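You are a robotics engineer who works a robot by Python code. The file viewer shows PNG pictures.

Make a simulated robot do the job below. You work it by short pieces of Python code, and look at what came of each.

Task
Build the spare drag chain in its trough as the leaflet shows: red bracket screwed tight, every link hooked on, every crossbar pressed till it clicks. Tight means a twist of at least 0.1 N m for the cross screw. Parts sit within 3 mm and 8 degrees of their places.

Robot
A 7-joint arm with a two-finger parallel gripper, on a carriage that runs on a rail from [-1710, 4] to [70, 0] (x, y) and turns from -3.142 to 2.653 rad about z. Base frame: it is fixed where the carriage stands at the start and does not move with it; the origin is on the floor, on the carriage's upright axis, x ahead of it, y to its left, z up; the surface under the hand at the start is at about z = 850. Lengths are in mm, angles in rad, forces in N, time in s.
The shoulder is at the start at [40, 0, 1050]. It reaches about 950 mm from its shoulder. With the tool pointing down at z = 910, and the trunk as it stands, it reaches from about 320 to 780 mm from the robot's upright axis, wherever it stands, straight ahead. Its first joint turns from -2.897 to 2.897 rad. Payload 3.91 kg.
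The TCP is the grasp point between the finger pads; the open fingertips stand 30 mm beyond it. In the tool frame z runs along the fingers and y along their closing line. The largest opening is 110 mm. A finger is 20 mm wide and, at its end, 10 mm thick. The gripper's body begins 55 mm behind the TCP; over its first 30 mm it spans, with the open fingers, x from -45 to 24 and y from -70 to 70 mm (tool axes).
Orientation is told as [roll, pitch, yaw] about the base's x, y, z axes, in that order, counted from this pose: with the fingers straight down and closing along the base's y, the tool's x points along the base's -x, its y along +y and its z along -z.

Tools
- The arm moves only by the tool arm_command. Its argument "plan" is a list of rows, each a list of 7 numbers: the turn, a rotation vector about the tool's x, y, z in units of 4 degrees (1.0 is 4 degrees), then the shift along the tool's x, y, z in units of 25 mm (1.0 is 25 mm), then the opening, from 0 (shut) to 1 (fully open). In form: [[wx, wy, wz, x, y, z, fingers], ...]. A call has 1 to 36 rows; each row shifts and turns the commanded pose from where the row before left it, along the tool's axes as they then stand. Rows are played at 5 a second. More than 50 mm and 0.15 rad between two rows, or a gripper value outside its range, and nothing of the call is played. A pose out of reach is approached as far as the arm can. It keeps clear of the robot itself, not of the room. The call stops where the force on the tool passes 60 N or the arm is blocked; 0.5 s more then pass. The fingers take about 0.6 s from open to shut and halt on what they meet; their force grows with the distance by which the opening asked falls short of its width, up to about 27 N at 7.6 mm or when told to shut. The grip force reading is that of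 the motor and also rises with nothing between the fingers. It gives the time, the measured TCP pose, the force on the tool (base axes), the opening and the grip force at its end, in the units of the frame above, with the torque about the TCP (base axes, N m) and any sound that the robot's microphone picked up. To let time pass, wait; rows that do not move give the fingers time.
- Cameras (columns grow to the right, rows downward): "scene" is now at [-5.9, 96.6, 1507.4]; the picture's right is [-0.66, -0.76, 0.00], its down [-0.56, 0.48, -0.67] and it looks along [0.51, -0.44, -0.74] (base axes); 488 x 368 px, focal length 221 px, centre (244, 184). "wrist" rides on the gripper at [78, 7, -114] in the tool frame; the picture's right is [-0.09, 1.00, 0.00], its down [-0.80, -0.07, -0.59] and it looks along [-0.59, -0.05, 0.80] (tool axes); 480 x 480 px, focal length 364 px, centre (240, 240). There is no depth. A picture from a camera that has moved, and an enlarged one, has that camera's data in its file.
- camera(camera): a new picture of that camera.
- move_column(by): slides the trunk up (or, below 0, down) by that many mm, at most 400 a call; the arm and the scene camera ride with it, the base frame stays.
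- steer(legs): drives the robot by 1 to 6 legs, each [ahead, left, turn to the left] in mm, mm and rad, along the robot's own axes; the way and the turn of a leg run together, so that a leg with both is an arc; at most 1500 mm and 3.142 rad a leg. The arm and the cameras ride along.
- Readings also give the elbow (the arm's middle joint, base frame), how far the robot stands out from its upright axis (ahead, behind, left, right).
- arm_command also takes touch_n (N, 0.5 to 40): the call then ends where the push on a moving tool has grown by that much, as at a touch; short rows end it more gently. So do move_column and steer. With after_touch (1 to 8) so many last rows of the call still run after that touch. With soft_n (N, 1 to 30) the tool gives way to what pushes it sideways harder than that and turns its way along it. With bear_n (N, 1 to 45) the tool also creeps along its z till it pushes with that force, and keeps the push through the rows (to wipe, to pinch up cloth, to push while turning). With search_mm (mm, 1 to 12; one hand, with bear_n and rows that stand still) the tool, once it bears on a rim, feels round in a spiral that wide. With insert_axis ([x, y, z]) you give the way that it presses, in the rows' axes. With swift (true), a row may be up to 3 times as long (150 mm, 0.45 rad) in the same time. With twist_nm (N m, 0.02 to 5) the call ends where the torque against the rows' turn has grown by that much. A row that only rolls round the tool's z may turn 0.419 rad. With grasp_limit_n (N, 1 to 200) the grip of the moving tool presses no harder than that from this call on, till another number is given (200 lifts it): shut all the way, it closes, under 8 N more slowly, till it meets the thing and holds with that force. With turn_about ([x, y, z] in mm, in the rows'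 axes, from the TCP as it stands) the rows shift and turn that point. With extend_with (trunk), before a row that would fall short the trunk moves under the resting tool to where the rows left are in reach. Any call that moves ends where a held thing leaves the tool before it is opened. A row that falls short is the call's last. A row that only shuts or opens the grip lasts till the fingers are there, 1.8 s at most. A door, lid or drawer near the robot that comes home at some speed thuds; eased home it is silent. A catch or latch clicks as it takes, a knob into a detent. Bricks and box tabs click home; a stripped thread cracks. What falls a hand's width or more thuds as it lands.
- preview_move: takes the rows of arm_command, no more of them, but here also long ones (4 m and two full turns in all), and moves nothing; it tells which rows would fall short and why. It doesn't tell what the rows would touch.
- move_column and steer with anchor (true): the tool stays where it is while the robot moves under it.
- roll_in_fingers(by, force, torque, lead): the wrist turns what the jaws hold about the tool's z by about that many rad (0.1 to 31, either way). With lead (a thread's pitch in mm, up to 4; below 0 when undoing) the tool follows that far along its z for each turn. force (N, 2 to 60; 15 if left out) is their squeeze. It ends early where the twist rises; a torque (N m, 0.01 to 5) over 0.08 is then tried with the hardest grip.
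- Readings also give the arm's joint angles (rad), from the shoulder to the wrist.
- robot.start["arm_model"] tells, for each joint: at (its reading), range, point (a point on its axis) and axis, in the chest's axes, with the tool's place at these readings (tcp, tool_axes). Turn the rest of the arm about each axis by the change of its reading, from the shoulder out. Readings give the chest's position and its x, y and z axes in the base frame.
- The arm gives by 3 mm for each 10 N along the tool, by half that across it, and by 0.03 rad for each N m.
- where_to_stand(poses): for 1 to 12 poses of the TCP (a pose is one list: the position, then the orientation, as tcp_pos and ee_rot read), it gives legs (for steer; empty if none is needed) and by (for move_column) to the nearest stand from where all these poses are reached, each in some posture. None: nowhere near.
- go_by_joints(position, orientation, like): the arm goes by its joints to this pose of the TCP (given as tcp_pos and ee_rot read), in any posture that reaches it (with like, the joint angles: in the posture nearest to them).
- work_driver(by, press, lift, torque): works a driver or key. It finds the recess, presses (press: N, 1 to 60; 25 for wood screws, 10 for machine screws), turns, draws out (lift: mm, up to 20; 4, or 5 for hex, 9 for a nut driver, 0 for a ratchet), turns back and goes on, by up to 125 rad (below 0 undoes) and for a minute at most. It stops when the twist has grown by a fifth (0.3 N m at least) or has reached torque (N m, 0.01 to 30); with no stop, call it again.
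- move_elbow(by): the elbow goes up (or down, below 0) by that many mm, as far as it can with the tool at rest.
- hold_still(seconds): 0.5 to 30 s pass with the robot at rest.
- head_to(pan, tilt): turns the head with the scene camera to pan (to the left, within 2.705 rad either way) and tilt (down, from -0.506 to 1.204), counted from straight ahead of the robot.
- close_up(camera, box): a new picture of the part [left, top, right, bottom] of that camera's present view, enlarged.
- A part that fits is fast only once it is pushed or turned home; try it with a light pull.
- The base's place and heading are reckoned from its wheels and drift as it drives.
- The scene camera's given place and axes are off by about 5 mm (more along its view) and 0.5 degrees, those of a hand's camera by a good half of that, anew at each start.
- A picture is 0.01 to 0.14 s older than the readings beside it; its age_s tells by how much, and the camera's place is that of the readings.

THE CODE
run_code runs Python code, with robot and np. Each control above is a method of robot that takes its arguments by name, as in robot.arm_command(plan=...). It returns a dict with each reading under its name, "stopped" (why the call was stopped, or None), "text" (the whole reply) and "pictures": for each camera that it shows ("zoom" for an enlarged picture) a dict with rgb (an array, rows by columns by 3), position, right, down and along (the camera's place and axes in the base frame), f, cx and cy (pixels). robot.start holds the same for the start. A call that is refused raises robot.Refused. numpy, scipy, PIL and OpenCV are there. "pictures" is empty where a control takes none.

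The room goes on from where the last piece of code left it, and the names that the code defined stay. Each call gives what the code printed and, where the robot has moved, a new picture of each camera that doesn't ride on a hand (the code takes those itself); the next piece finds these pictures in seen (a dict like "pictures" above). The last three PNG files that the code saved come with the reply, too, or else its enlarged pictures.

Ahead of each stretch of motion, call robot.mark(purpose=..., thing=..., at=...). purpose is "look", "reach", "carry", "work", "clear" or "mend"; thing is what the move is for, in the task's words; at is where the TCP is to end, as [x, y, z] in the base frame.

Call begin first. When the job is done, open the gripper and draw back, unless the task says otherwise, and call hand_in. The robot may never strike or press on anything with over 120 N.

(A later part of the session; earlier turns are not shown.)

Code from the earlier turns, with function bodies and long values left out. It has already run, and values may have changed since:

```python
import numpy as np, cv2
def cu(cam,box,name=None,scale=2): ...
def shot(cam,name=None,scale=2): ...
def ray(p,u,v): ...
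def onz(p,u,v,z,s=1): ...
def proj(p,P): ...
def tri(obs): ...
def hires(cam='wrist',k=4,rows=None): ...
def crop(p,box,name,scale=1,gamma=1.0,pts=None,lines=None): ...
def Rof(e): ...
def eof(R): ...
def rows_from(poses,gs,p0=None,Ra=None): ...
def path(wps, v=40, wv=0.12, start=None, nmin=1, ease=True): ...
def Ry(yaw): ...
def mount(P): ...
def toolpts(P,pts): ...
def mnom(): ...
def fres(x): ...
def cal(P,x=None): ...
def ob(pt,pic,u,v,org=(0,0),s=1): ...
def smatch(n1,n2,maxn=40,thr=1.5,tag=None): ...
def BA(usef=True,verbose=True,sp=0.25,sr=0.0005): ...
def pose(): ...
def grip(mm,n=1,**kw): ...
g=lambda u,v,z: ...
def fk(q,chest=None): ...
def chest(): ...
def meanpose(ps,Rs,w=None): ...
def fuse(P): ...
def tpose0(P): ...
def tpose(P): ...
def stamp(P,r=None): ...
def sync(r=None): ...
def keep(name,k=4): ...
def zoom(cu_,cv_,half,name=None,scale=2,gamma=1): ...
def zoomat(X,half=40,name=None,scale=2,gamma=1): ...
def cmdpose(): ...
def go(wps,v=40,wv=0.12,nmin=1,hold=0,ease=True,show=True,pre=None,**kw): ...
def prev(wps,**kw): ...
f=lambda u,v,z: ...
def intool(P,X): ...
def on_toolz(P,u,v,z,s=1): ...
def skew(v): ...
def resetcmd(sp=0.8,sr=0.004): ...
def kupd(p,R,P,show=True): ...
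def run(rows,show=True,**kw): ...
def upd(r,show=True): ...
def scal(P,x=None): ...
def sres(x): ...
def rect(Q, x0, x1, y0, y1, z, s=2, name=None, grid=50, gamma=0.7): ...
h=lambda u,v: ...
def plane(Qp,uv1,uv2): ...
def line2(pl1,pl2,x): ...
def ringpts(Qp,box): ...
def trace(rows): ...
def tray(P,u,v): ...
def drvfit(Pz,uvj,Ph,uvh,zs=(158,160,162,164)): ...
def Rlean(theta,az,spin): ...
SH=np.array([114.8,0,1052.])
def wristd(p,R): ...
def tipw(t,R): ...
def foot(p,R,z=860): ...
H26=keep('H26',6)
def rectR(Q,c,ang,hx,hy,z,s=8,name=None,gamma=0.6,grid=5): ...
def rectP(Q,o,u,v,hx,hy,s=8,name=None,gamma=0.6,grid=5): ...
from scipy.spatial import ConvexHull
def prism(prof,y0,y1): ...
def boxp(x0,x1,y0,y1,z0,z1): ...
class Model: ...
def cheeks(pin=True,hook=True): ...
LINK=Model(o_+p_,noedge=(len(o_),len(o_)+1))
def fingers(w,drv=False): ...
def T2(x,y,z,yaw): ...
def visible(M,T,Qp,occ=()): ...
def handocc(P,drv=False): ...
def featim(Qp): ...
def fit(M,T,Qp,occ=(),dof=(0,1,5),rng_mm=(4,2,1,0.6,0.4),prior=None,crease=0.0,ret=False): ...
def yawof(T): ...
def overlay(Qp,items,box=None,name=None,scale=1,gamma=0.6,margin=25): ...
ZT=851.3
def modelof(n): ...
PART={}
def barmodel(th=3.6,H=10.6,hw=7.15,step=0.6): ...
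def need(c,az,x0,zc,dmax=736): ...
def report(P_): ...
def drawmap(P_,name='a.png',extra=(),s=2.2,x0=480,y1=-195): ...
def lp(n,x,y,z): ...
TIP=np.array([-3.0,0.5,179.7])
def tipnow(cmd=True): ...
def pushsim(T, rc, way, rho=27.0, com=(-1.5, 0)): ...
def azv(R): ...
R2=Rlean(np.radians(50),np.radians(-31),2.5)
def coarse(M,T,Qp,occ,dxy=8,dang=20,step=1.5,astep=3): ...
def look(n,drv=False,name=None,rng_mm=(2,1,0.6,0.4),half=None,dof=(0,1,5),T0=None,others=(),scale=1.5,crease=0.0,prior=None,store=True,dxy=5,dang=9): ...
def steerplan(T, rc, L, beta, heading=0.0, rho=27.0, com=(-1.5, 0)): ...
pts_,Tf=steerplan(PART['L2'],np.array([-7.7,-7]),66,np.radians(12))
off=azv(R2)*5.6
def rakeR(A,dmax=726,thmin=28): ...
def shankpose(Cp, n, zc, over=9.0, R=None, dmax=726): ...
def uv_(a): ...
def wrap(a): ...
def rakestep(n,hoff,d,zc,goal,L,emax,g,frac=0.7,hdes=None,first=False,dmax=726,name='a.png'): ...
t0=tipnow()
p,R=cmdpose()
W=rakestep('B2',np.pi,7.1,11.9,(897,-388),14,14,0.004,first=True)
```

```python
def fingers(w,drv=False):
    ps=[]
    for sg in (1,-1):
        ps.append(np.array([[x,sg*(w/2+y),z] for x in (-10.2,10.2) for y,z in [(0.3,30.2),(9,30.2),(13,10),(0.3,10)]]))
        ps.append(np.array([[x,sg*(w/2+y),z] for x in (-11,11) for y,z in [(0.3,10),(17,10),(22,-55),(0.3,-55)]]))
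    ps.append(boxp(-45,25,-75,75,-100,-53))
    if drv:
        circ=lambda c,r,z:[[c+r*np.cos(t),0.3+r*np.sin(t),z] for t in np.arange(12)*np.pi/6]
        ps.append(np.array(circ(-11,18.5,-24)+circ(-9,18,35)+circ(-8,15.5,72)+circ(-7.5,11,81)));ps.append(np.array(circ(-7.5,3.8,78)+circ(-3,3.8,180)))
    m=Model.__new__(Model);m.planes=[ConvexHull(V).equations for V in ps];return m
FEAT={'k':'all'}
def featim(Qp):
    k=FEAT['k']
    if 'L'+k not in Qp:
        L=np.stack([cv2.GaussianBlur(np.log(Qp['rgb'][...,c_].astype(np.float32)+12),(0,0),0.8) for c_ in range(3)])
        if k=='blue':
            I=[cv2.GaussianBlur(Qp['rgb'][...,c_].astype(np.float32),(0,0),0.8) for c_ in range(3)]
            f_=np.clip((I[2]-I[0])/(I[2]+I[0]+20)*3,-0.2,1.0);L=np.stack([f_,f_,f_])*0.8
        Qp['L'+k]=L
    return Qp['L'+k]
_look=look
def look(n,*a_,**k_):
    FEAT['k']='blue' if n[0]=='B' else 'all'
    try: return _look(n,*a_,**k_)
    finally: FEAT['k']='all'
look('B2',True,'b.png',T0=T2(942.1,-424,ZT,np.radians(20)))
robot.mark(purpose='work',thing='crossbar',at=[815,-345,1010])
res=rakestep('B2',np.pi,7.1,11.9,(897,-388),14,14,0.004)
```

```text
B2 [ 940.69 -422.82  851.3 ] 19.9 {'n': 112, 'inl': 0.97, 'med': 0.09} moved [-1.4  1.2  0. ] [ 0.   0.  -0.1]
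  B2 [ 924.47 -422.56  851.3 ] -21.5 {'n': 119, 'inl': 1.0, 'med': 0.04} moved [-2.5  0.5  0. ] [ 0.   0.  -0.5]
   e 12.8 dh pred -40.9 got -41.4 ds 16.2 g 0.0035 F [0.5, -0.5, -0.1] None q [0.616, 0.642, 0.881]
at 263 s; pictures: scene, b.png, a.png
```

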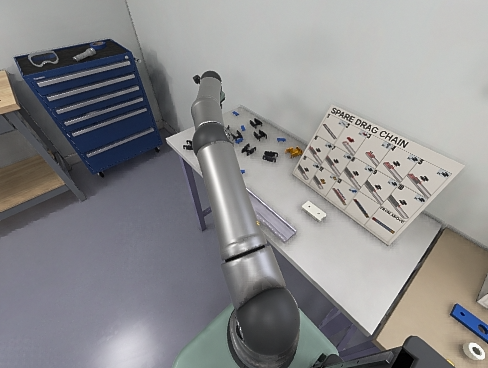

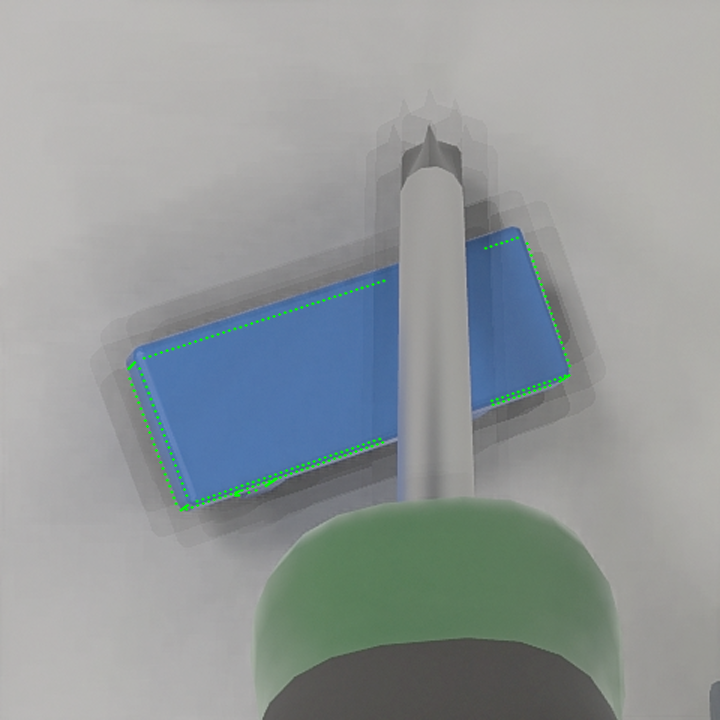

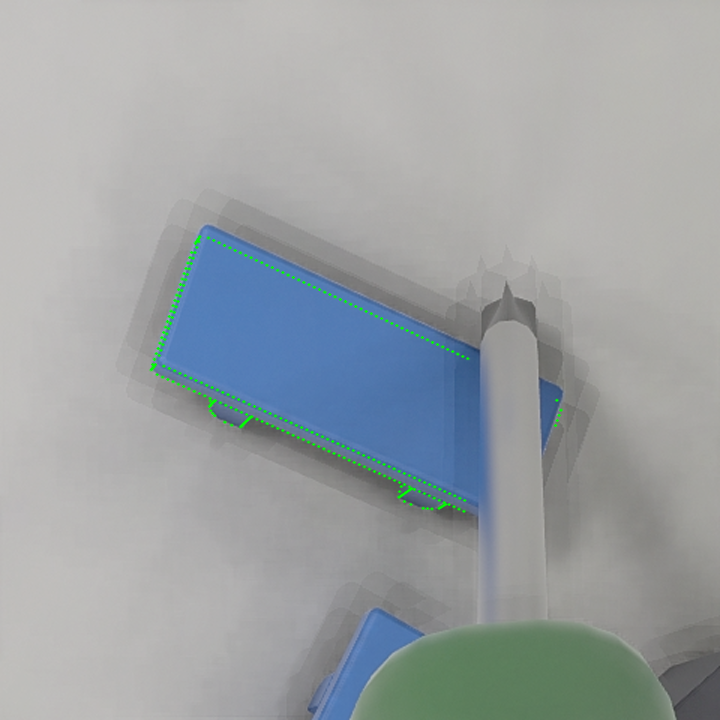

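```python
BAR=barmodel(3.8,11.5,7.7)
look('B2',True,None,dxy=0)
res=rakestep('B2',np.pi,7.7,11.5,(897,-388),13,14,0.0038,frac=1.1,name='a.png')
res=rakestep('B2',np.pi,7.7,11.5,(897,-388),20,14,0.0038,frac=0.8,name='b.png')
```

```text
B2 [ 925.11 -422.84  851.3 ] -21.7 {'n': 173, 'inl': 1.0, 'med': 0.1} moved [ 0.6 -0.3  0. ] [ 0.   0.  -0.2]
  B2 [ 913.17 -414.26  851.3 ] -52.1 {'n': 177, 'inl': 0.99, 'med': 0.11} moved [-1.7  0.9  0. ] [0.  0.  1.9]
   e 11.4 dh pred -32.4 got -30.4 ds 14.7 g 0.0032 F [0.3, -0.1, -0.8] None q [0.62, 0.627, 0.953]
  B2 [ 900.81 -395.34  851.3 ] -37.3 {'n': 130, 'inl': 0.99, 'med': 0.17} moved [-0.7  2.6  0. ] [ 0.   0.  19.8]
   e 1.1 dh pred -5.0 got 14.8 ds 22.6 g nan F [-0.1, -0.7, -0.6] None q [0.62, 0.614, 1.007]
at 265 s; pictures: scene, a.png, b.png
```

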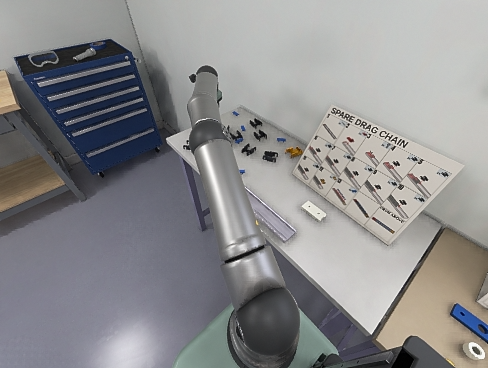

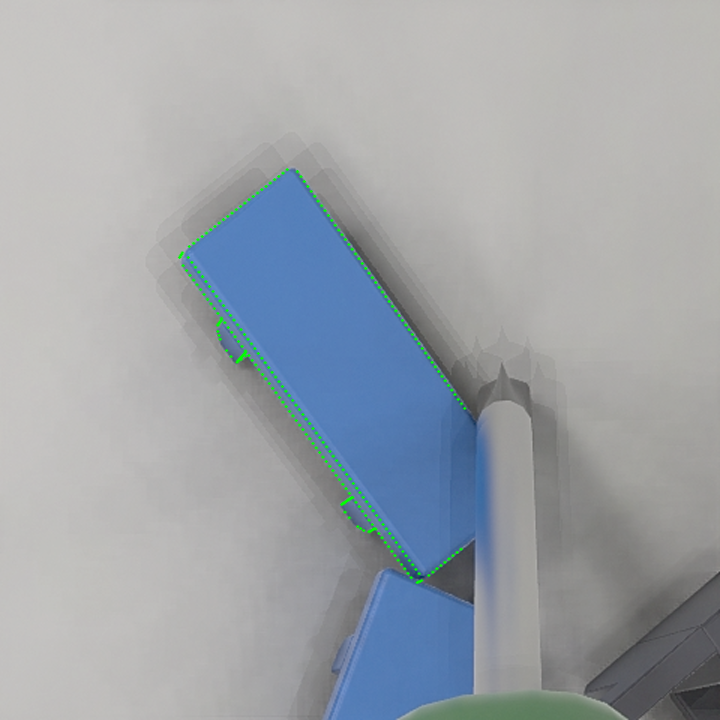

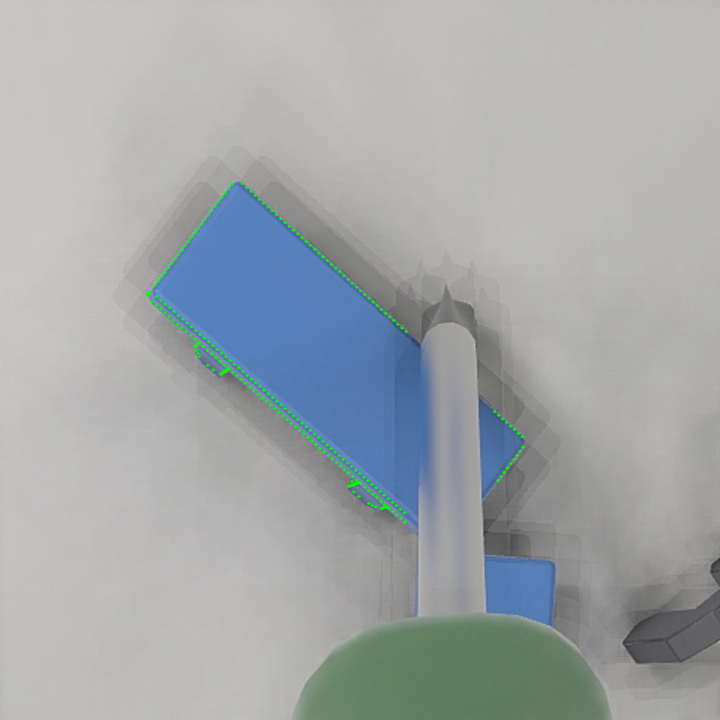

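```python
res=rakestep('B2',np.pi,7.7,11.5,(880,-374),24,14,0.0038,frac=0.8,name='a.png')
P=keep('H27',4);crop(P,[300,100,1700,1000],'b.png',0.9,0.7)
```

```text
B2 [ 882.1  -378.05  851.3 ] -35.6 {'n': 130, 'inl': 1.0, 'med': 0.12} moved [-0.4  1.7  0. ] [0.  0.  8.5]
   e 1.3 dh pred -6.7 got 1.7 ds 25.5 g nan F [-0.8, 0.9, -0.6] None q [0.834, 0.613, 0.923]
at 266 s; pictures: scene, a.png, b.png
```

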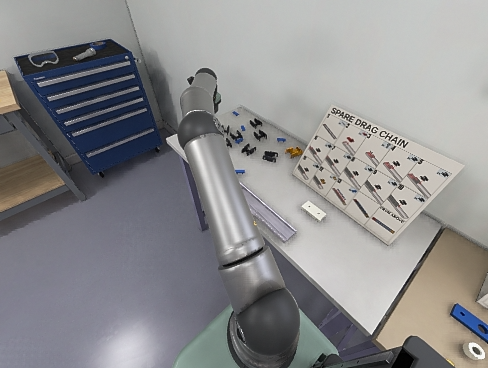

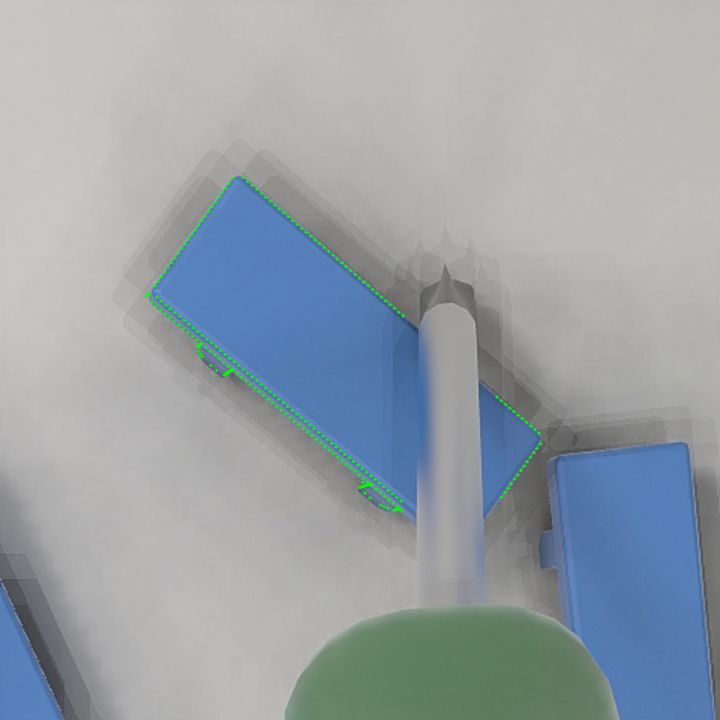

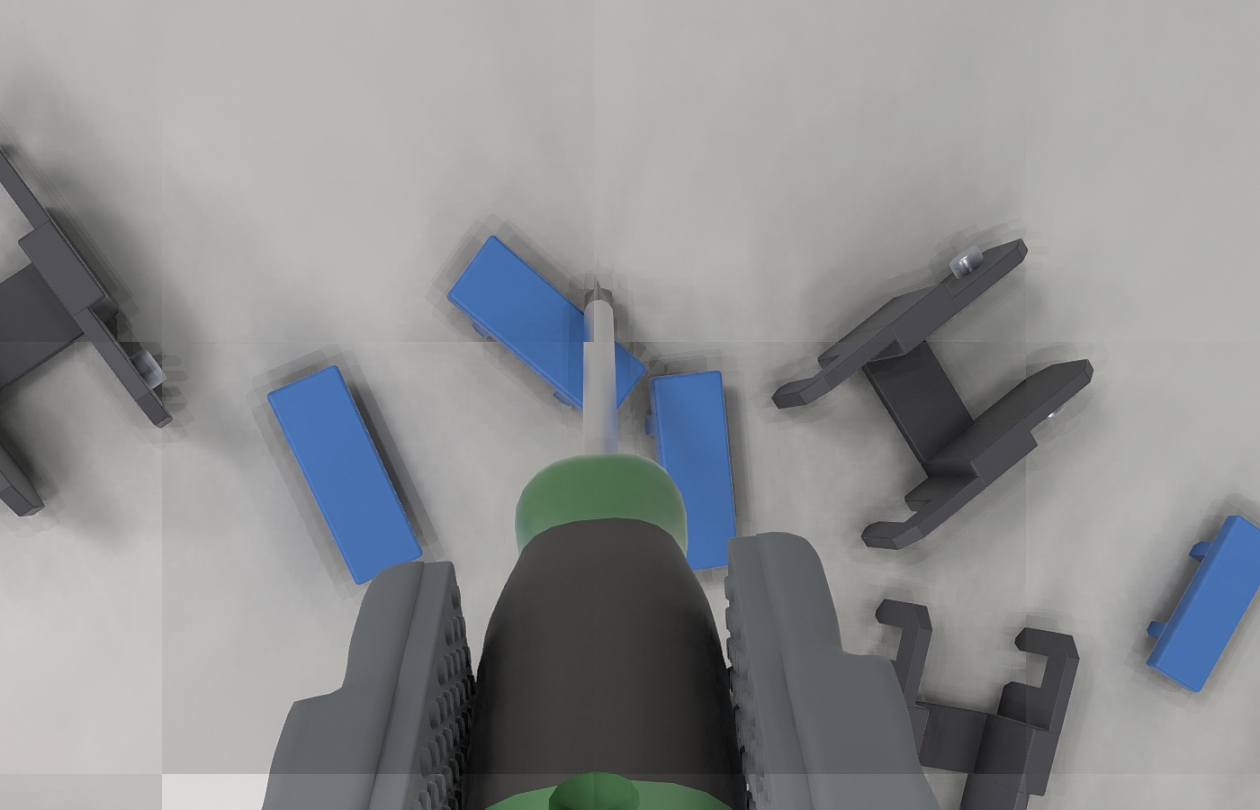

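```python
FEAT['k']='blue';Q=cal(P);occ=handocc(P,True)
T=coarse(BAR,T2(853,-407,ZT,np.radians(92)),Q,occ,8,15);PART['B3'],inf=fit(BAR,T,Q,occ,rng_mm=(2,1,.5));print(PART['B3'][0],np.degrees(yawof(PART['B3'])),inf)
Q=cal(H26);occ=handocc(H26,True)
for n in ('B1','B5'): PART[n],inf=fit(BAR,PART[n],Q,occ,rng_mm=(3,2,1,.5));print(n,PART[n][0],np.degrees(yawof(PART[n])),inf)
FEAT['k']='all'
t0=tipnow();p,R=cmdpose()
W=rakestep('B1',0,7.7,11.5,(826,-550),16,14,0.0035,frac=0.8,first=True,dmax=735)
print([np.degrees(np.arccos(-w[1][2,2])) for w in W],W[1][0],W[1][0]+W[1][1]@TIP)
Wb=[tipw(t0+[2,-1.5,1],R),tipw(t0+[6,-4,42],R),tipw([945,-520,905],Rlean(np.radians(48),-0.56,2.5))]+W
prev(Wb,v=30)
robot.mark(purpose='reach',thing='crossbar',at=[float(v) for v in W[1][0]])
r=go(Wb,v=30)
look('B1',True,'a.png');print(tipnow(False))
```

```text
[ 854.41 -412.4   851.3 ] 99.29075515312549 {'n': 116, 'inl': 0.93, 'med': 0.07}
B1 [ 965.75 -617.91  851.3 ] 90.18634071134379 {'n': 219, 'inl': 0.95, 'med': 0.12}
B5 [ 849.89 -336.12  851.3 ] -64.62951122164289 {'n': 117, 'inl': 1.0, 'med': 0.01}
[np.float64(63.75000000000001), np.float64(63.75000000000001)] [ 858.13 -541.07  942.49] [ 986.32 -637.24  861.12]
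12 every row is in reach
t 269.1 p [ 857.98 -541.42  942.92] e [0.879, 0.802, -2.738] F [-0.4, -0.5, -0.3] T [0.02, 0.0, -0.03] w 31.3 gf 26.7 
  q [0.539, 1.379, -0.401, 0.483, 0.812, 0.225, 2.063] STOP: None []
  meas-cmd [-0.15 -0.35  0.43] [ 1.84 -0.07 -0.54]
  B1 [ 964.4  -616.21  851.3 ] 90.0 {'n': 145, 'inl': 0.94, 'med': 0.06} moved [-1.3  1.7  0. ] [ 0.   0.  -0.2]
[ 986.12 -637.5   861.39]
at 269 s; pictures: scene, a.png
```

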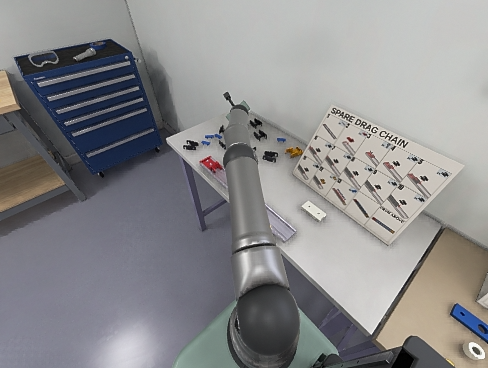

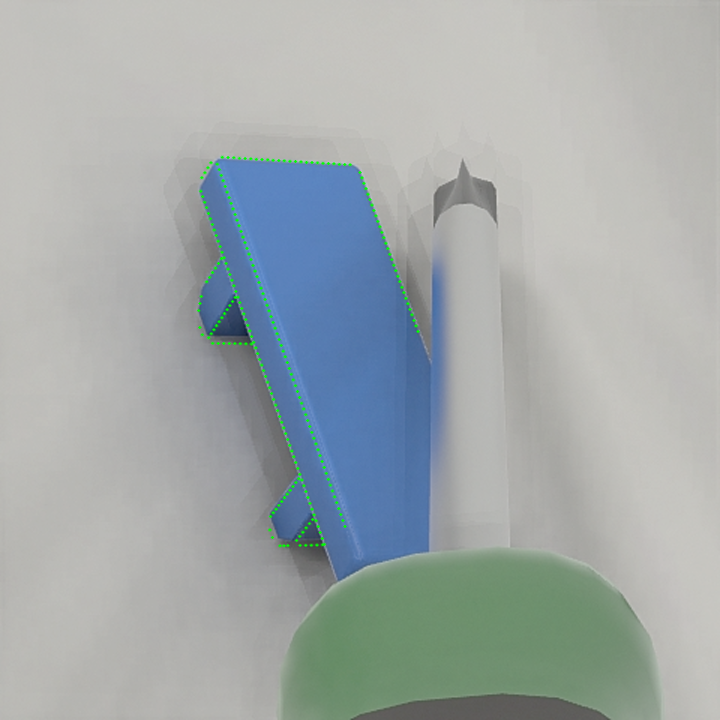

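```python
def rakeR(A,dmax=726,thmin=28):
    az=np.arctan2(A[1],A[0]-SH[0])
    for thd in np.arange(thmin,66,0.25):
        R=Rlean(np.radians(thd),az,2.5)
        if wristd(*tipw(A+R[:,2]*11,R))<=dmax: break
    return R
shankpose.__defaults__=(11.5,None,726)
robot.mark(purpose='work',thing='crossbar',at=[745,-480,1005])
res=rakestep('B1',0,7.7,11.5,(826,-550),18,13,0.0035,frac=0.8,dmax=735,name='a.png')
res=rakestep('B1',0,7.7,11.5,(826,-550),22,13,0.0035,frac=0.8,dmax=734,name='b.png')
```

```text
B1 [ 956.99 -597.01  851.3 ] 134.5 {'n': 106, 'inl': 1.0, 'med': 0.04} moved [-0.9  3.   0. ] [ 0.   0.  -2.3]
   e -13.0 dh pred 46.9 got 44.6 ds 20.6 g 0.0029 F [0.5, -0.6, 0.3] None q [0.468, 0.761, 0.422]
  B1 [ 938.51 -588.58  851.3 ] 160.6 {'n': 191, 'inl': 0.97, 'med': 0.07} moved [-0.7 -4.4  0. ] [0.  0.  5.4]
   e -4.7 dh pred 20.6 got 26.0 ds 20.3 g 0.0048 F [0.4, -0.7, -0.5] None q [0.497, 0.726, 0.557]
at 272 s; pictures: scene, a.png, b.png
```

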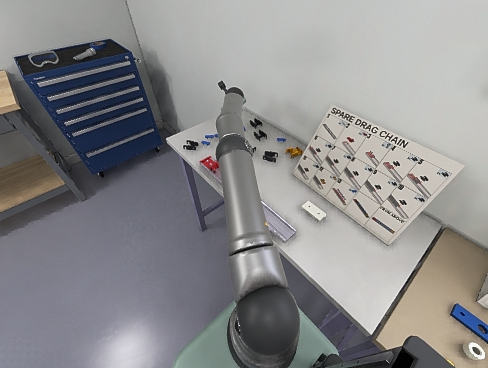

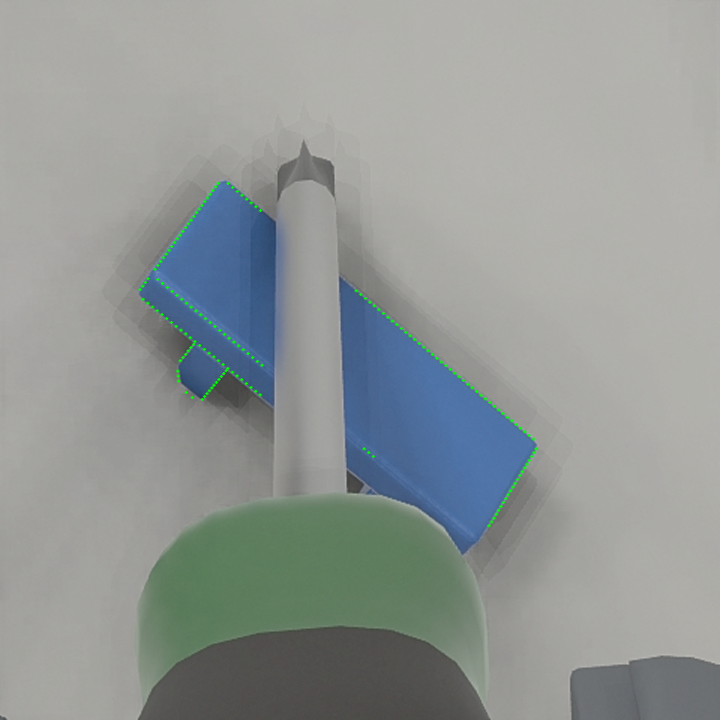

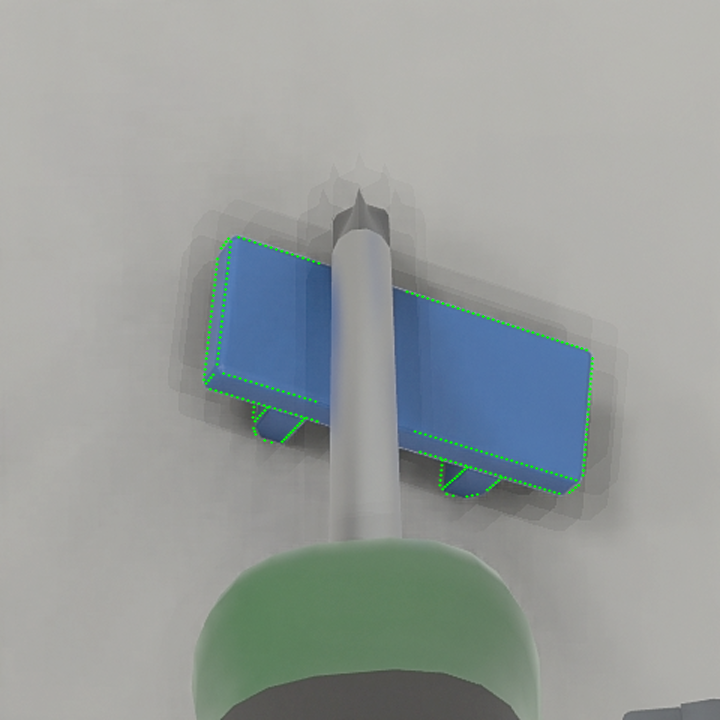

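```python
for k,(L,gl) in enumerate([(30,(850,-566)),(30,(840,-561)),(28,(826,-554))]):
    res=rakestep('B1',0,7.7,11.5,gl,L,8,0.004,frac=0.7,dmax=728,name='abc'[k]+'.png')
```

```text
B1 [ 907.5  -582.88  851.3 ] 178.3 {'n': 188, 'inl': 0.98, 'med': 0.11} moved [-2.5 -3.5  0. ] [ 0.   0.  14.2]
   e -0.5 dh pred 3.6 got 17.8 ds 31.5 g nan F [0.0, -1.3, 0.0] None q [0.6, 0.717, 0.614]
  B1 [ 874.51 -582.48  851.3 ] -178.6 {'n': 185, 'inl': 0.81, 'med': 0.09} moved [-3.3 -3.3  0. ] [ 0.   0.  14.5]
   e 1.7 dh pred -11.4 got 3.1 ds 33.0 g -0.0010 F [0.9, 0.0, -0.4] None q [0.602, 0.695, 0.726]
  B1 [ 844.43 -580.8   851.3 ] 154.8 {'n': 150, 'inl': 0.97, 'med': 0.07} moved [-2.6 -2.7  0. ] [ 0.   0.  -4.3]
   e 3.5 dh pred -22.3 got -26.6 ds 30.1 g 0.0044 F [-1.1, 0.0, -1.7] None q [0.588, 0.677, 0.833]
at 275 s; pictures: scene, a.png, b.png, c.png
```

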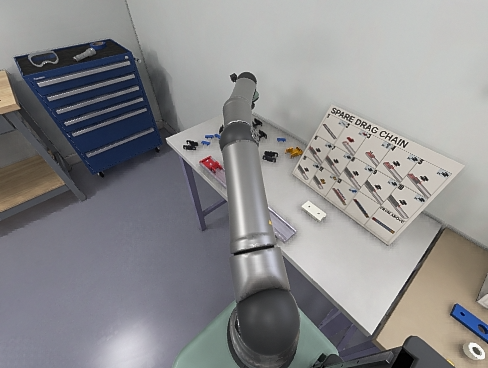

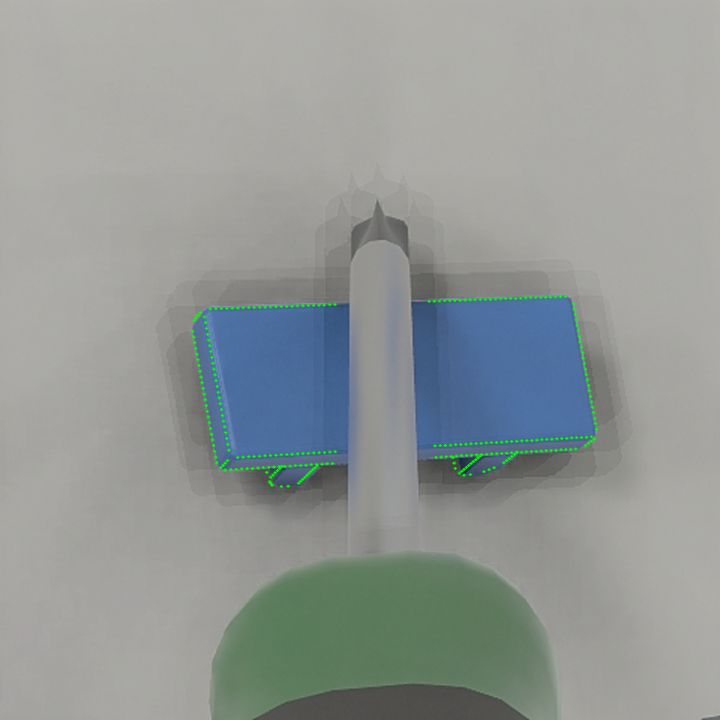

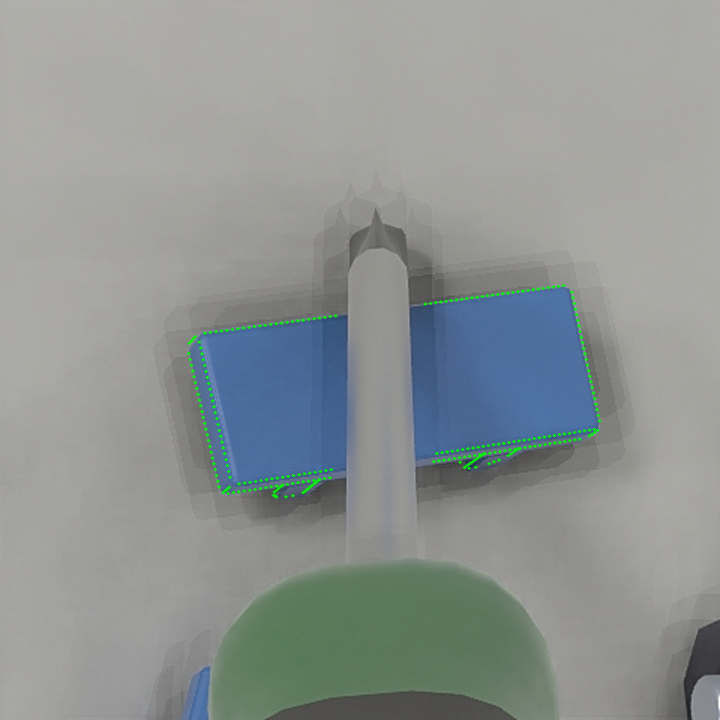

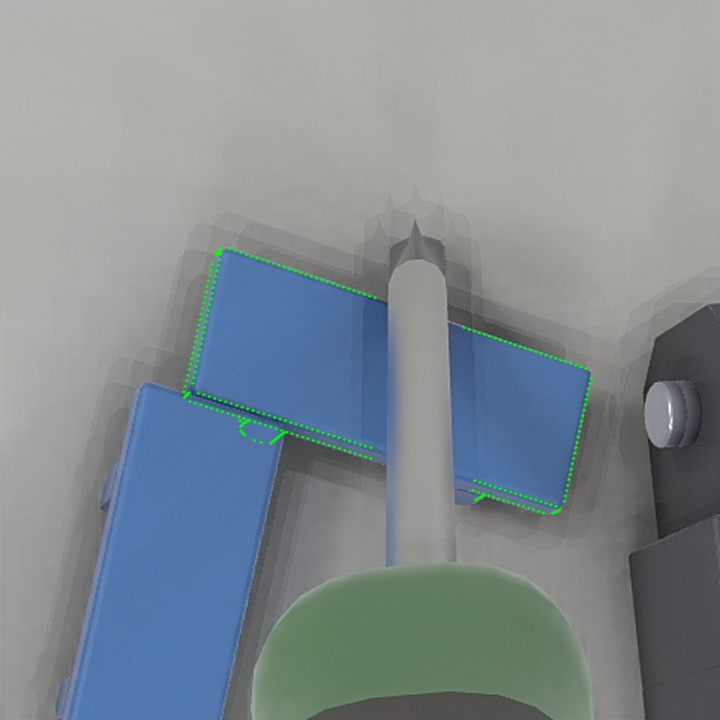

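```python
def rakefix(n,hoff,d,zc,e,L,dh=0,dmax=728,name='a.png',half=None,others=()):
    T=PART[n];c_=T[0][:2].copy();h=yawof(T)+hoff
    cp=lambda c_,h,back=0:c_-(d+back)*uv_(h)+e*uv_(h+np.pi/2)
    W=[shankpose(cp(c_,h,1.5),-uv_(h),zc,dmax=dmax)]
    for k in range(3):
        for _ in range(5): c_=c_+uv_(h)*L/15;h+=dh/15
        W.append(shankpose(cp(c_,h),-uv_(h),zc,dmax=dmax))
    r=go(W,v=8,ease=False,show=False)
    look(n,True,name,T0=T2(*c_,ZT,h-hoff),dxy=7,dang=24,half=half,others=others);print(r['ft_force'],r['stopped'])
rakefix('B1',0,7.7,11.5,-2,22,np.radians(-6),half=70)
```

```text
B1 [ 823.91 -569.4   851.3 ] 142.3 {'n': 124, 'inl': 1.0, 'med': 0.06} moved [-1.1  1.1  0. ] [ 0.   0.  -6.5]
[0.5, 0.4, -0.6] None
at 276 s; pictures: scene, a.png
```

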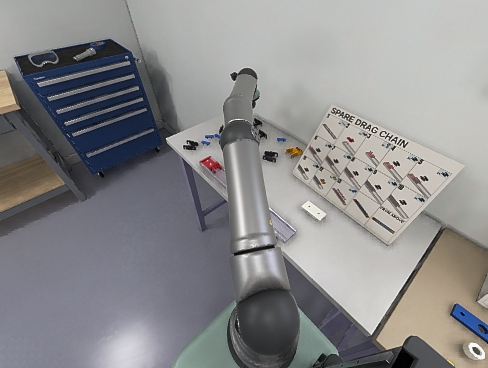

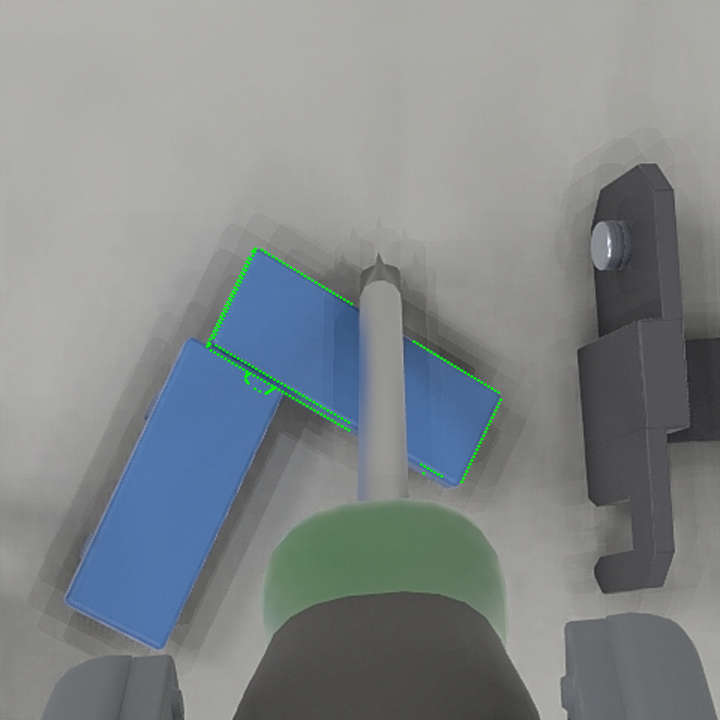

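```python
rakefix('B1',0,7.7,11.5,-5.5,21,np.radians(2),half=70)
P=keep('H28',4);crop(P,[300,100,1700,1000],'b.png',0.8,0.7)
```

```text
B1 [ 807.76 -553.58  851.3 ] 137.5 {'n': 117, 'inl': 1.0, 'med': 0.05} moved [0.7 3.2 0. ] [ 0.   0.  -6.8]
[0.3, 0.1, -0.6] None
at 277 s; pictures: scene, a.png, b.png
```

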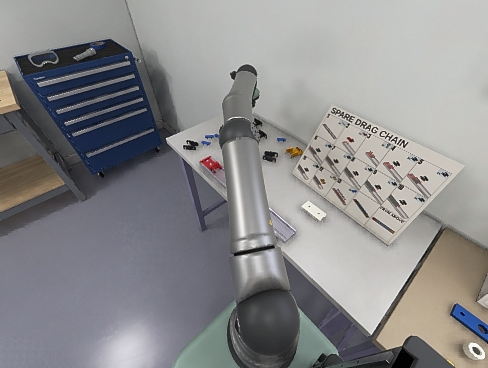

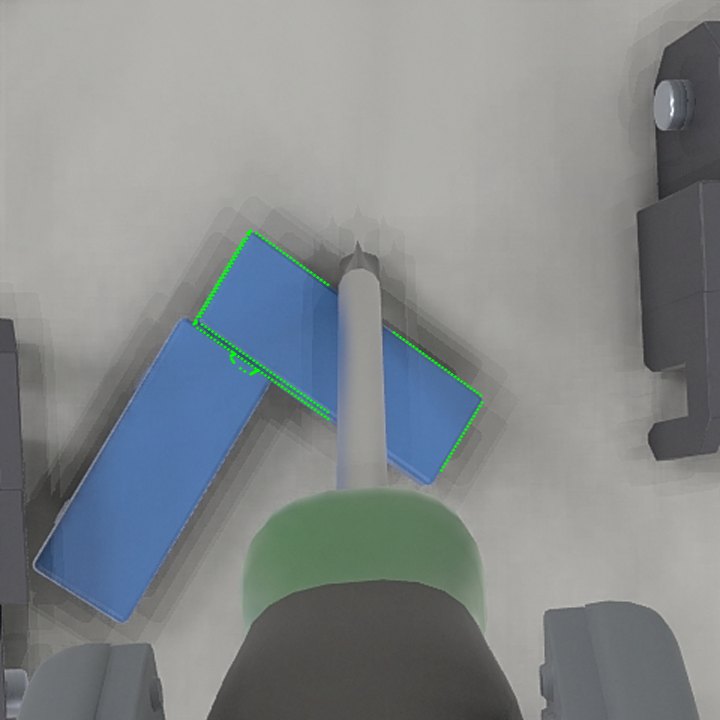

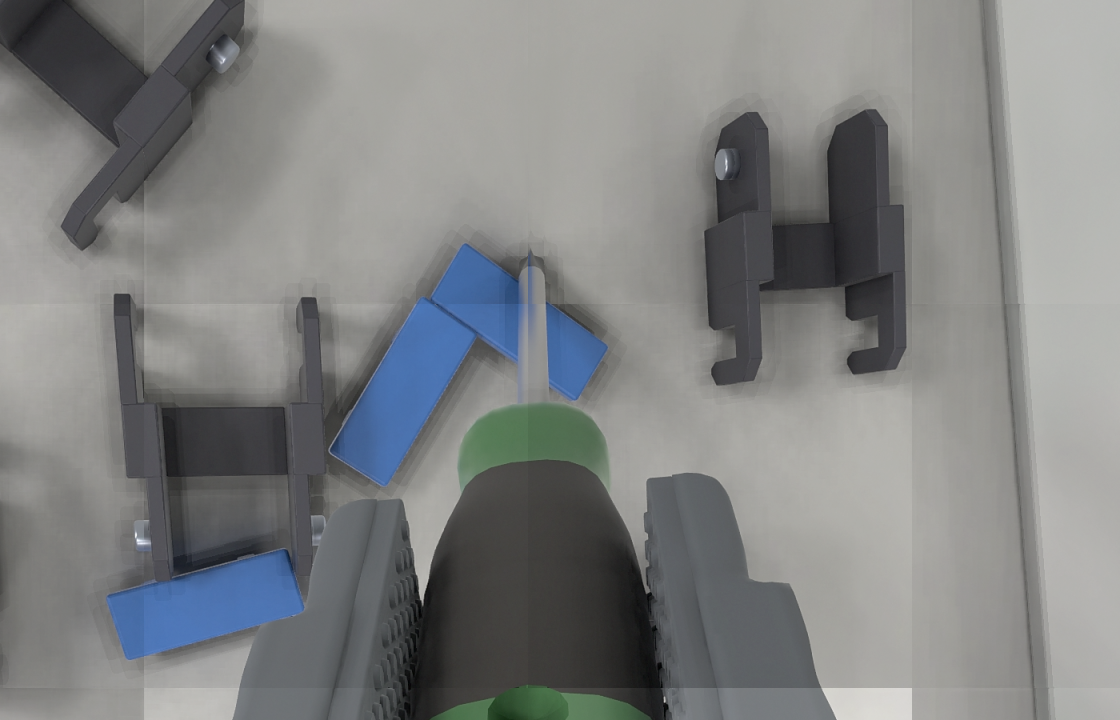

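```python
Q=cal(P);occ=handocc(P,True);FEAT['k']='blue'
for n,T0 in [('B4',T2(797,-523,ZT,np.radians(47))),('B6',T2(756,-468,ZT,np.radians(8)))]:
    T=coarse(BAR,T0,Q,occ,6,12);PART[n],inf=fit(BAR,T,Q,occ,rng_mm=(2,1,.5));print(n,PART[n][0],np.degrees(yawof(PART[n])),inf)
FEAT['k']='all'
for n in('L3','L4'): PART[n],inf=fit(LINK,PART[n],Q,occ,rng_mm=(3,2,1,.5));print(n,PART[n][0],np.degrees(yawof(PART[n])),inf)
rakeR.__defaults__=(726,24)
t0=tipnow();p,R=cmdpose()
W=rakestep('L5',0,9.9,2.3,(650,-560),30,4,0.0009,first=True)
W[0]=(W[1][0]+[0,0,42],W[0][1]);W[1]=(W[1][0]+[0,0,4],W[1][1])
robot.mark(purpose='reach',thing='link',at=[float(v) for v in W[1][0]])
r=go([tipw(t0+[2,-2,1],R),tipw(t0+[2,-4,42],R)]+W,v=25)
look('L5',True,'a.png');print(PART['L5'][1].T@(tipnow(False)-PART['L5'][0]))
```

```text
B4 [ 796.62 -522.39  851.3 ] 47.50628017638451 {'n': 175, 'inl': 1.0, 'med': 0.08}
B6 [ 756.71 -467.02  851.3 ] 3.808024492575 {'n': 144, 'inl': 1.0, 'med': 0.05}
L3 [ 792.68 -479.39  851.3 ] -9.200086483349411 {'n': 254, 'inl': 0.98, 'med': 0.2}
L4 [ 814.24 -628.98  851.3 ] 174.8159118575327 {'n': 366, 'inl': 0.97, 'med': 0.11}
t 279.3 p [ 687.22 -525.45 1020.42] e [0.262, 0.335, 3.081] F [-0.7, -0.1, -0.3] T [0.02, 0.0, 0.05] w 31.3 gf 26.3 
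  q [0.504, 1.026, -0.646, 0.812, 0.651, 1.021, 2.25] STOP: None []
  meas-cmd [-0.6   0.45 -2.02] [-1.54 -3.46  0.43]
  L5 [ 719.89 -571.7   851.3 ] 171.1 {'n': 259, 'inl': 1.0, 'med': 0.08} moved [-0.8  0.7  0. ] [0.  0.  0.3]
[-19.02   1.06   4.36]
at 279 s; pictures: scene, a.png
```

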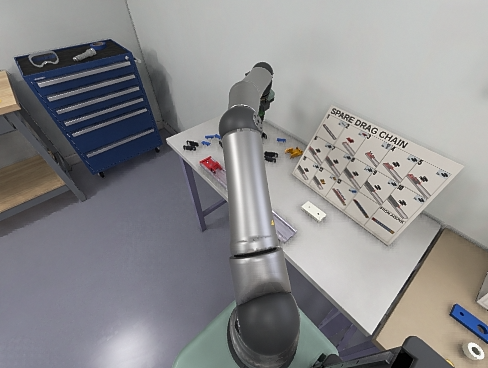

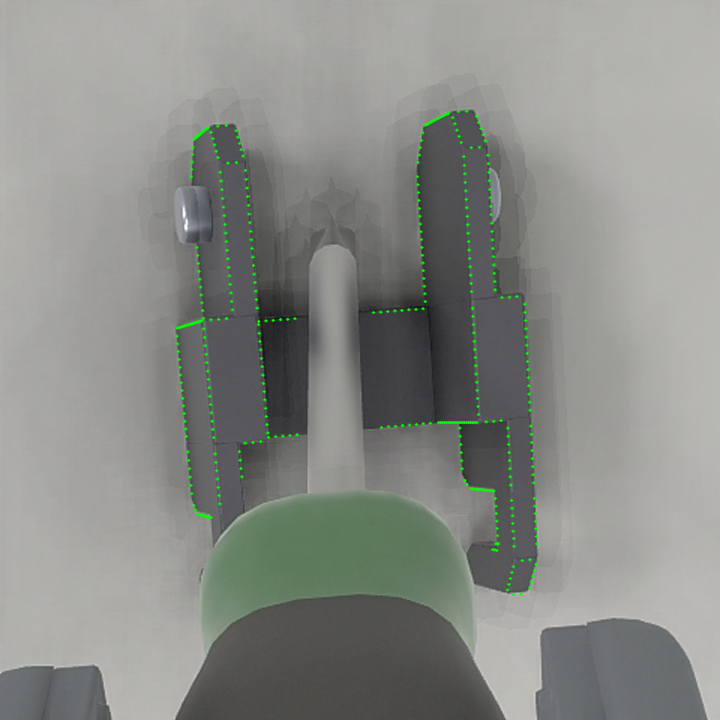

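```python
robot.mark(purpose='work',thing='link',at=[612,-512,1017])
rakefix('L5',0,9.9,2.3,3,36,np.radians(-4),name='a.png');print(tipnow(False),PART['L5'][1].T@(tipnow(False)-PART['L5'][0]))
```

```text
L5 [ 685.91 -563.42  851.3 ] 160.5 {'n': 246, 'inl': 0.96, 'med': 0.08} moved [1.4 1.6 0. ] [ 0.   0.  -6.7]
[-0.2, -0.4, -1.1] None
[ 696.22 -571.6   851.85] [-12.45   4.27   0.55]
at 281 s; pictures: scene, a.png
```

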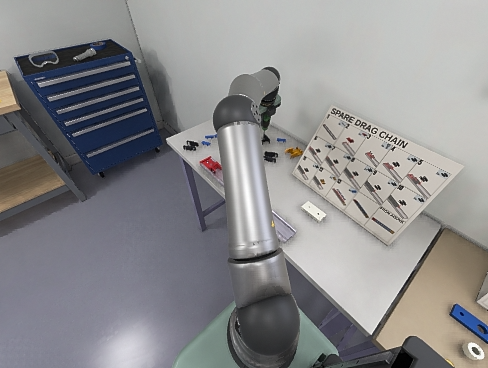

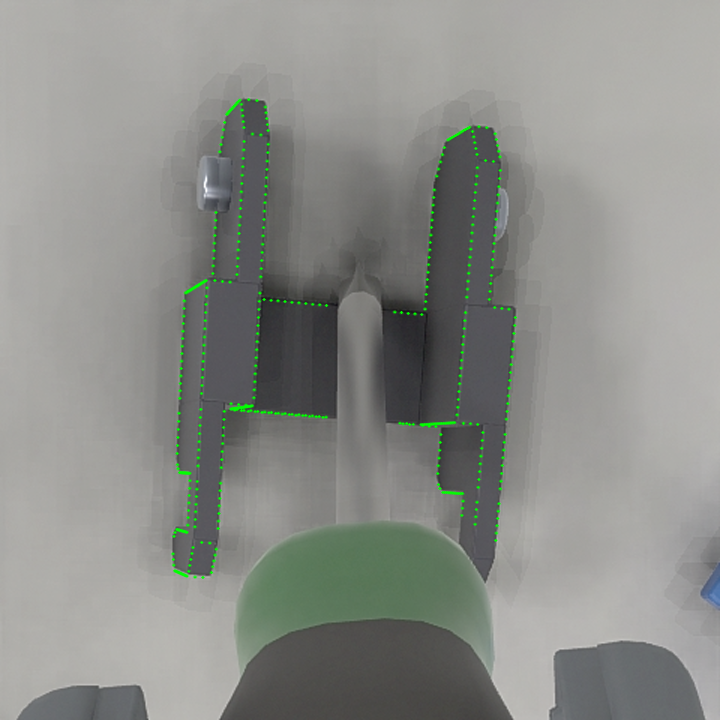

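```python
rakefix('L5',0,9.9,2.3,0.5,38,np.radians(-3),name='a.png')
t0=tipnow();p,R=cmdpose()
W=rakestep('L4',0,9.9,2.3,(745,-596),30,5,0.0013,first=True)
W[0]=(W[1][0]+[0,0,42],W[0][1]);W[1]=(W[1][0]+[0,0,4],W[1][1])
robot.mark(purpose='reach',thing='link',at=[float(v) for v in W[1][0]])
r=go([tipw(t0+[2,-1,1],R),tipw(t0+[4,-2,42],R)]+W,v=28)
look('L4',True,'b.png');print(PART['L4'][1].T@(tipnow(False)-PART['L4'][0]))
```

```text
L5 [ 651.47 -550.34  851.3 ] 160.1 {'n': 242, 'inl': 0.98, 'med': 0.09} moved [ 1.1 -0.5  0. ] [0.  0.  2.6]
[0.0, 0.1, -1.7] None
t 285.4 p [ 749.89 -560.86  996.73] e [0.455, 0.533, -3.1] F [0.2, 0.1, -0.6] T [0.03, 0.03, -0.02] w 31.3 gf 26.4 
  q [0.543, 1.159, -0.6, 0.661, 0.714, 0.75, 2.246] STOP: None []
  meas-cmd [ 0.78 -1.25 -1.37] [2.59 1.74 0.73]
  L4 [ 813.16 -629.33  851.3 ] 174.8 {'n': 289, 'inl': 1.0, 'med': 0.12} moved [-1.1 -0.3  0. ] [ 0.  0. -0.]
[-19.87   5.88   5.09]
at 285 s; pictures: scene, a.png, b.png
```

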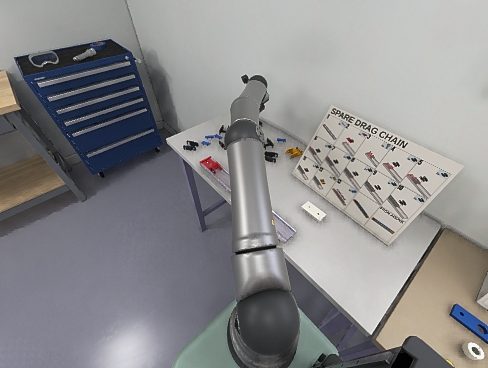

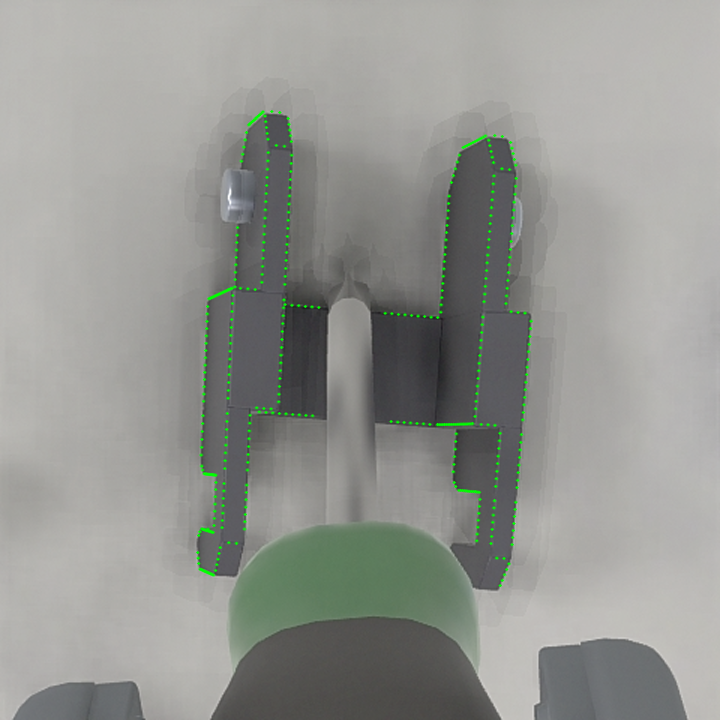

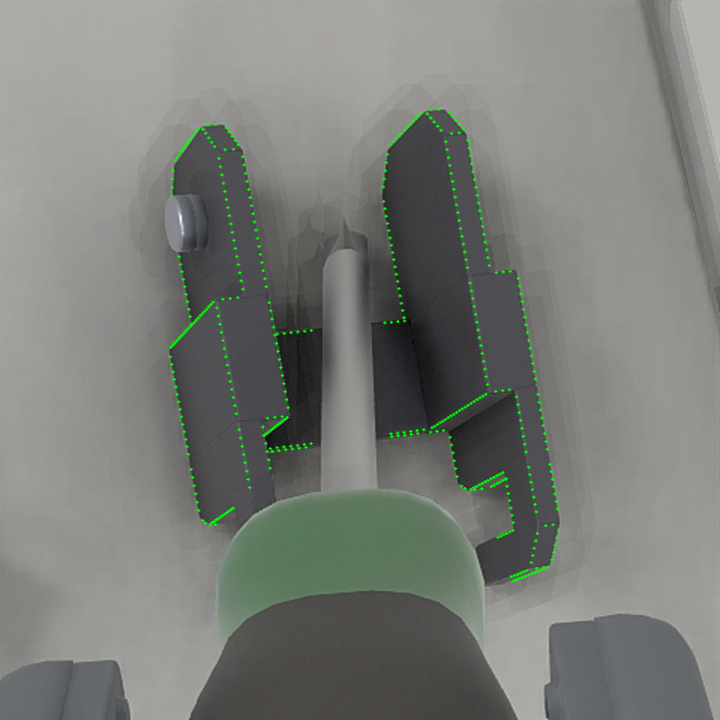

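```python
robot.mark(purpose='work',thing='link',at=[680,-540,1015])
rakefix('L4',0,9.9,2.3,5,42,np.radians(-16),name='a.png');print(tipnow(False),PART['L4'][1].T@(tipnow(False)-PART['L4'][0]))
err=wrap(np.radians(147)-yawof(PART['L4'])); e_=float(np.clip(-err/(0.0016*42),-3,5));print(e_)
rakefix('L4',0,9.9,2.3,e_,42,-0.0016*42*e_,name='b.png')
report(PART);drawmap(PART,'c.png',s=1.6)
```

```text
L4 [ 772.58 -622.14  851.3 ] 161.0 {'n': 302, 'inl': 0.99, 'med': 0.09} moved [ 0.3 -2.   0. ] [0.  0.  2.2]
[0.2, -1.1, -0.2] None
[ 781.9  -630.59  853.48] [-11.55   4.96   2.18]
3.646264920771794
  L4 [ 735.98 -603.04  851.3 ] 142.5 {'n': 238, 'inl': 0.97, 'med': 0.1} moved [1.2 1.1 0. ] [ 0.   0.  -4.5]
[-0.7, 0.1, -0.9] None
L1 [ 876. -268.] yaw 36.0 rad -19.0 D 807.0 [(0, 41)]
L6 [ 777. -401.] yaw -10.0 rad -31.0 D 774.0 [(0, 15)]
L7 [ 671. -452.] yaw -79.0 rad -39.0 D 717.0 [(0, 0)]
L8 [ 571. -494.] yaw -150.0 rad -47.0 D 673.0 [(2, 0)]
L3 [ 793. -479.] yaw -9.0 rad -35.0 D 830.0 [(0, 32)]
L2 [ 874. -469.] yaw 129.0 rad -32.0 D 893.0 [(2, 48)]
L5 [ 651. -550.] yaw 160.0 rad -46.0 D 769.0 [(2, 11)]
L4 [ 736. -603.] yaw 143.0 rad -44.0 D 866.0 [(2, 36)]
Y [ 523. -597.] yaw 79.0 rad -56.0 D 723.0 [(2, 0)]
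B8 [ 588. -330.] yaw -40.0 rad -35.0 D 577.0 [(0, 0), (1, 0)]
B5 [ 850. -336.] yaw -65.0 rad -25.0 D 808.0 [(0, 28), (1, 34)]
B3 [ 854. -412.] yaw 99.0 rad -29.0 D 847.0 [(2, None), (3, 42)]
B2 [ 882. -378.] yaw -36.0 rad -26.0 D 855.0 [(0, 34), (1, None)]
B6 [ 757. -467.] yaw 4.0 rad -36.0 D 794.0 [(0, 22), (3, 27)]
B4 [ 797. -522.] yaw 48.0 rad -37.0 D 859.0 [(0, None), (3, 35)]
B1 [ 808. -554.] yaw 138.0 rad -39.0 D 887.0 [(2, 43), (3, None)]
B7 [ 628. -631.] yaw -49.0 rad -51.0 D 813.0 [(0, 22), (3, None)]
at 288 s; pictures: scene, a.png, b.png, c.png
```

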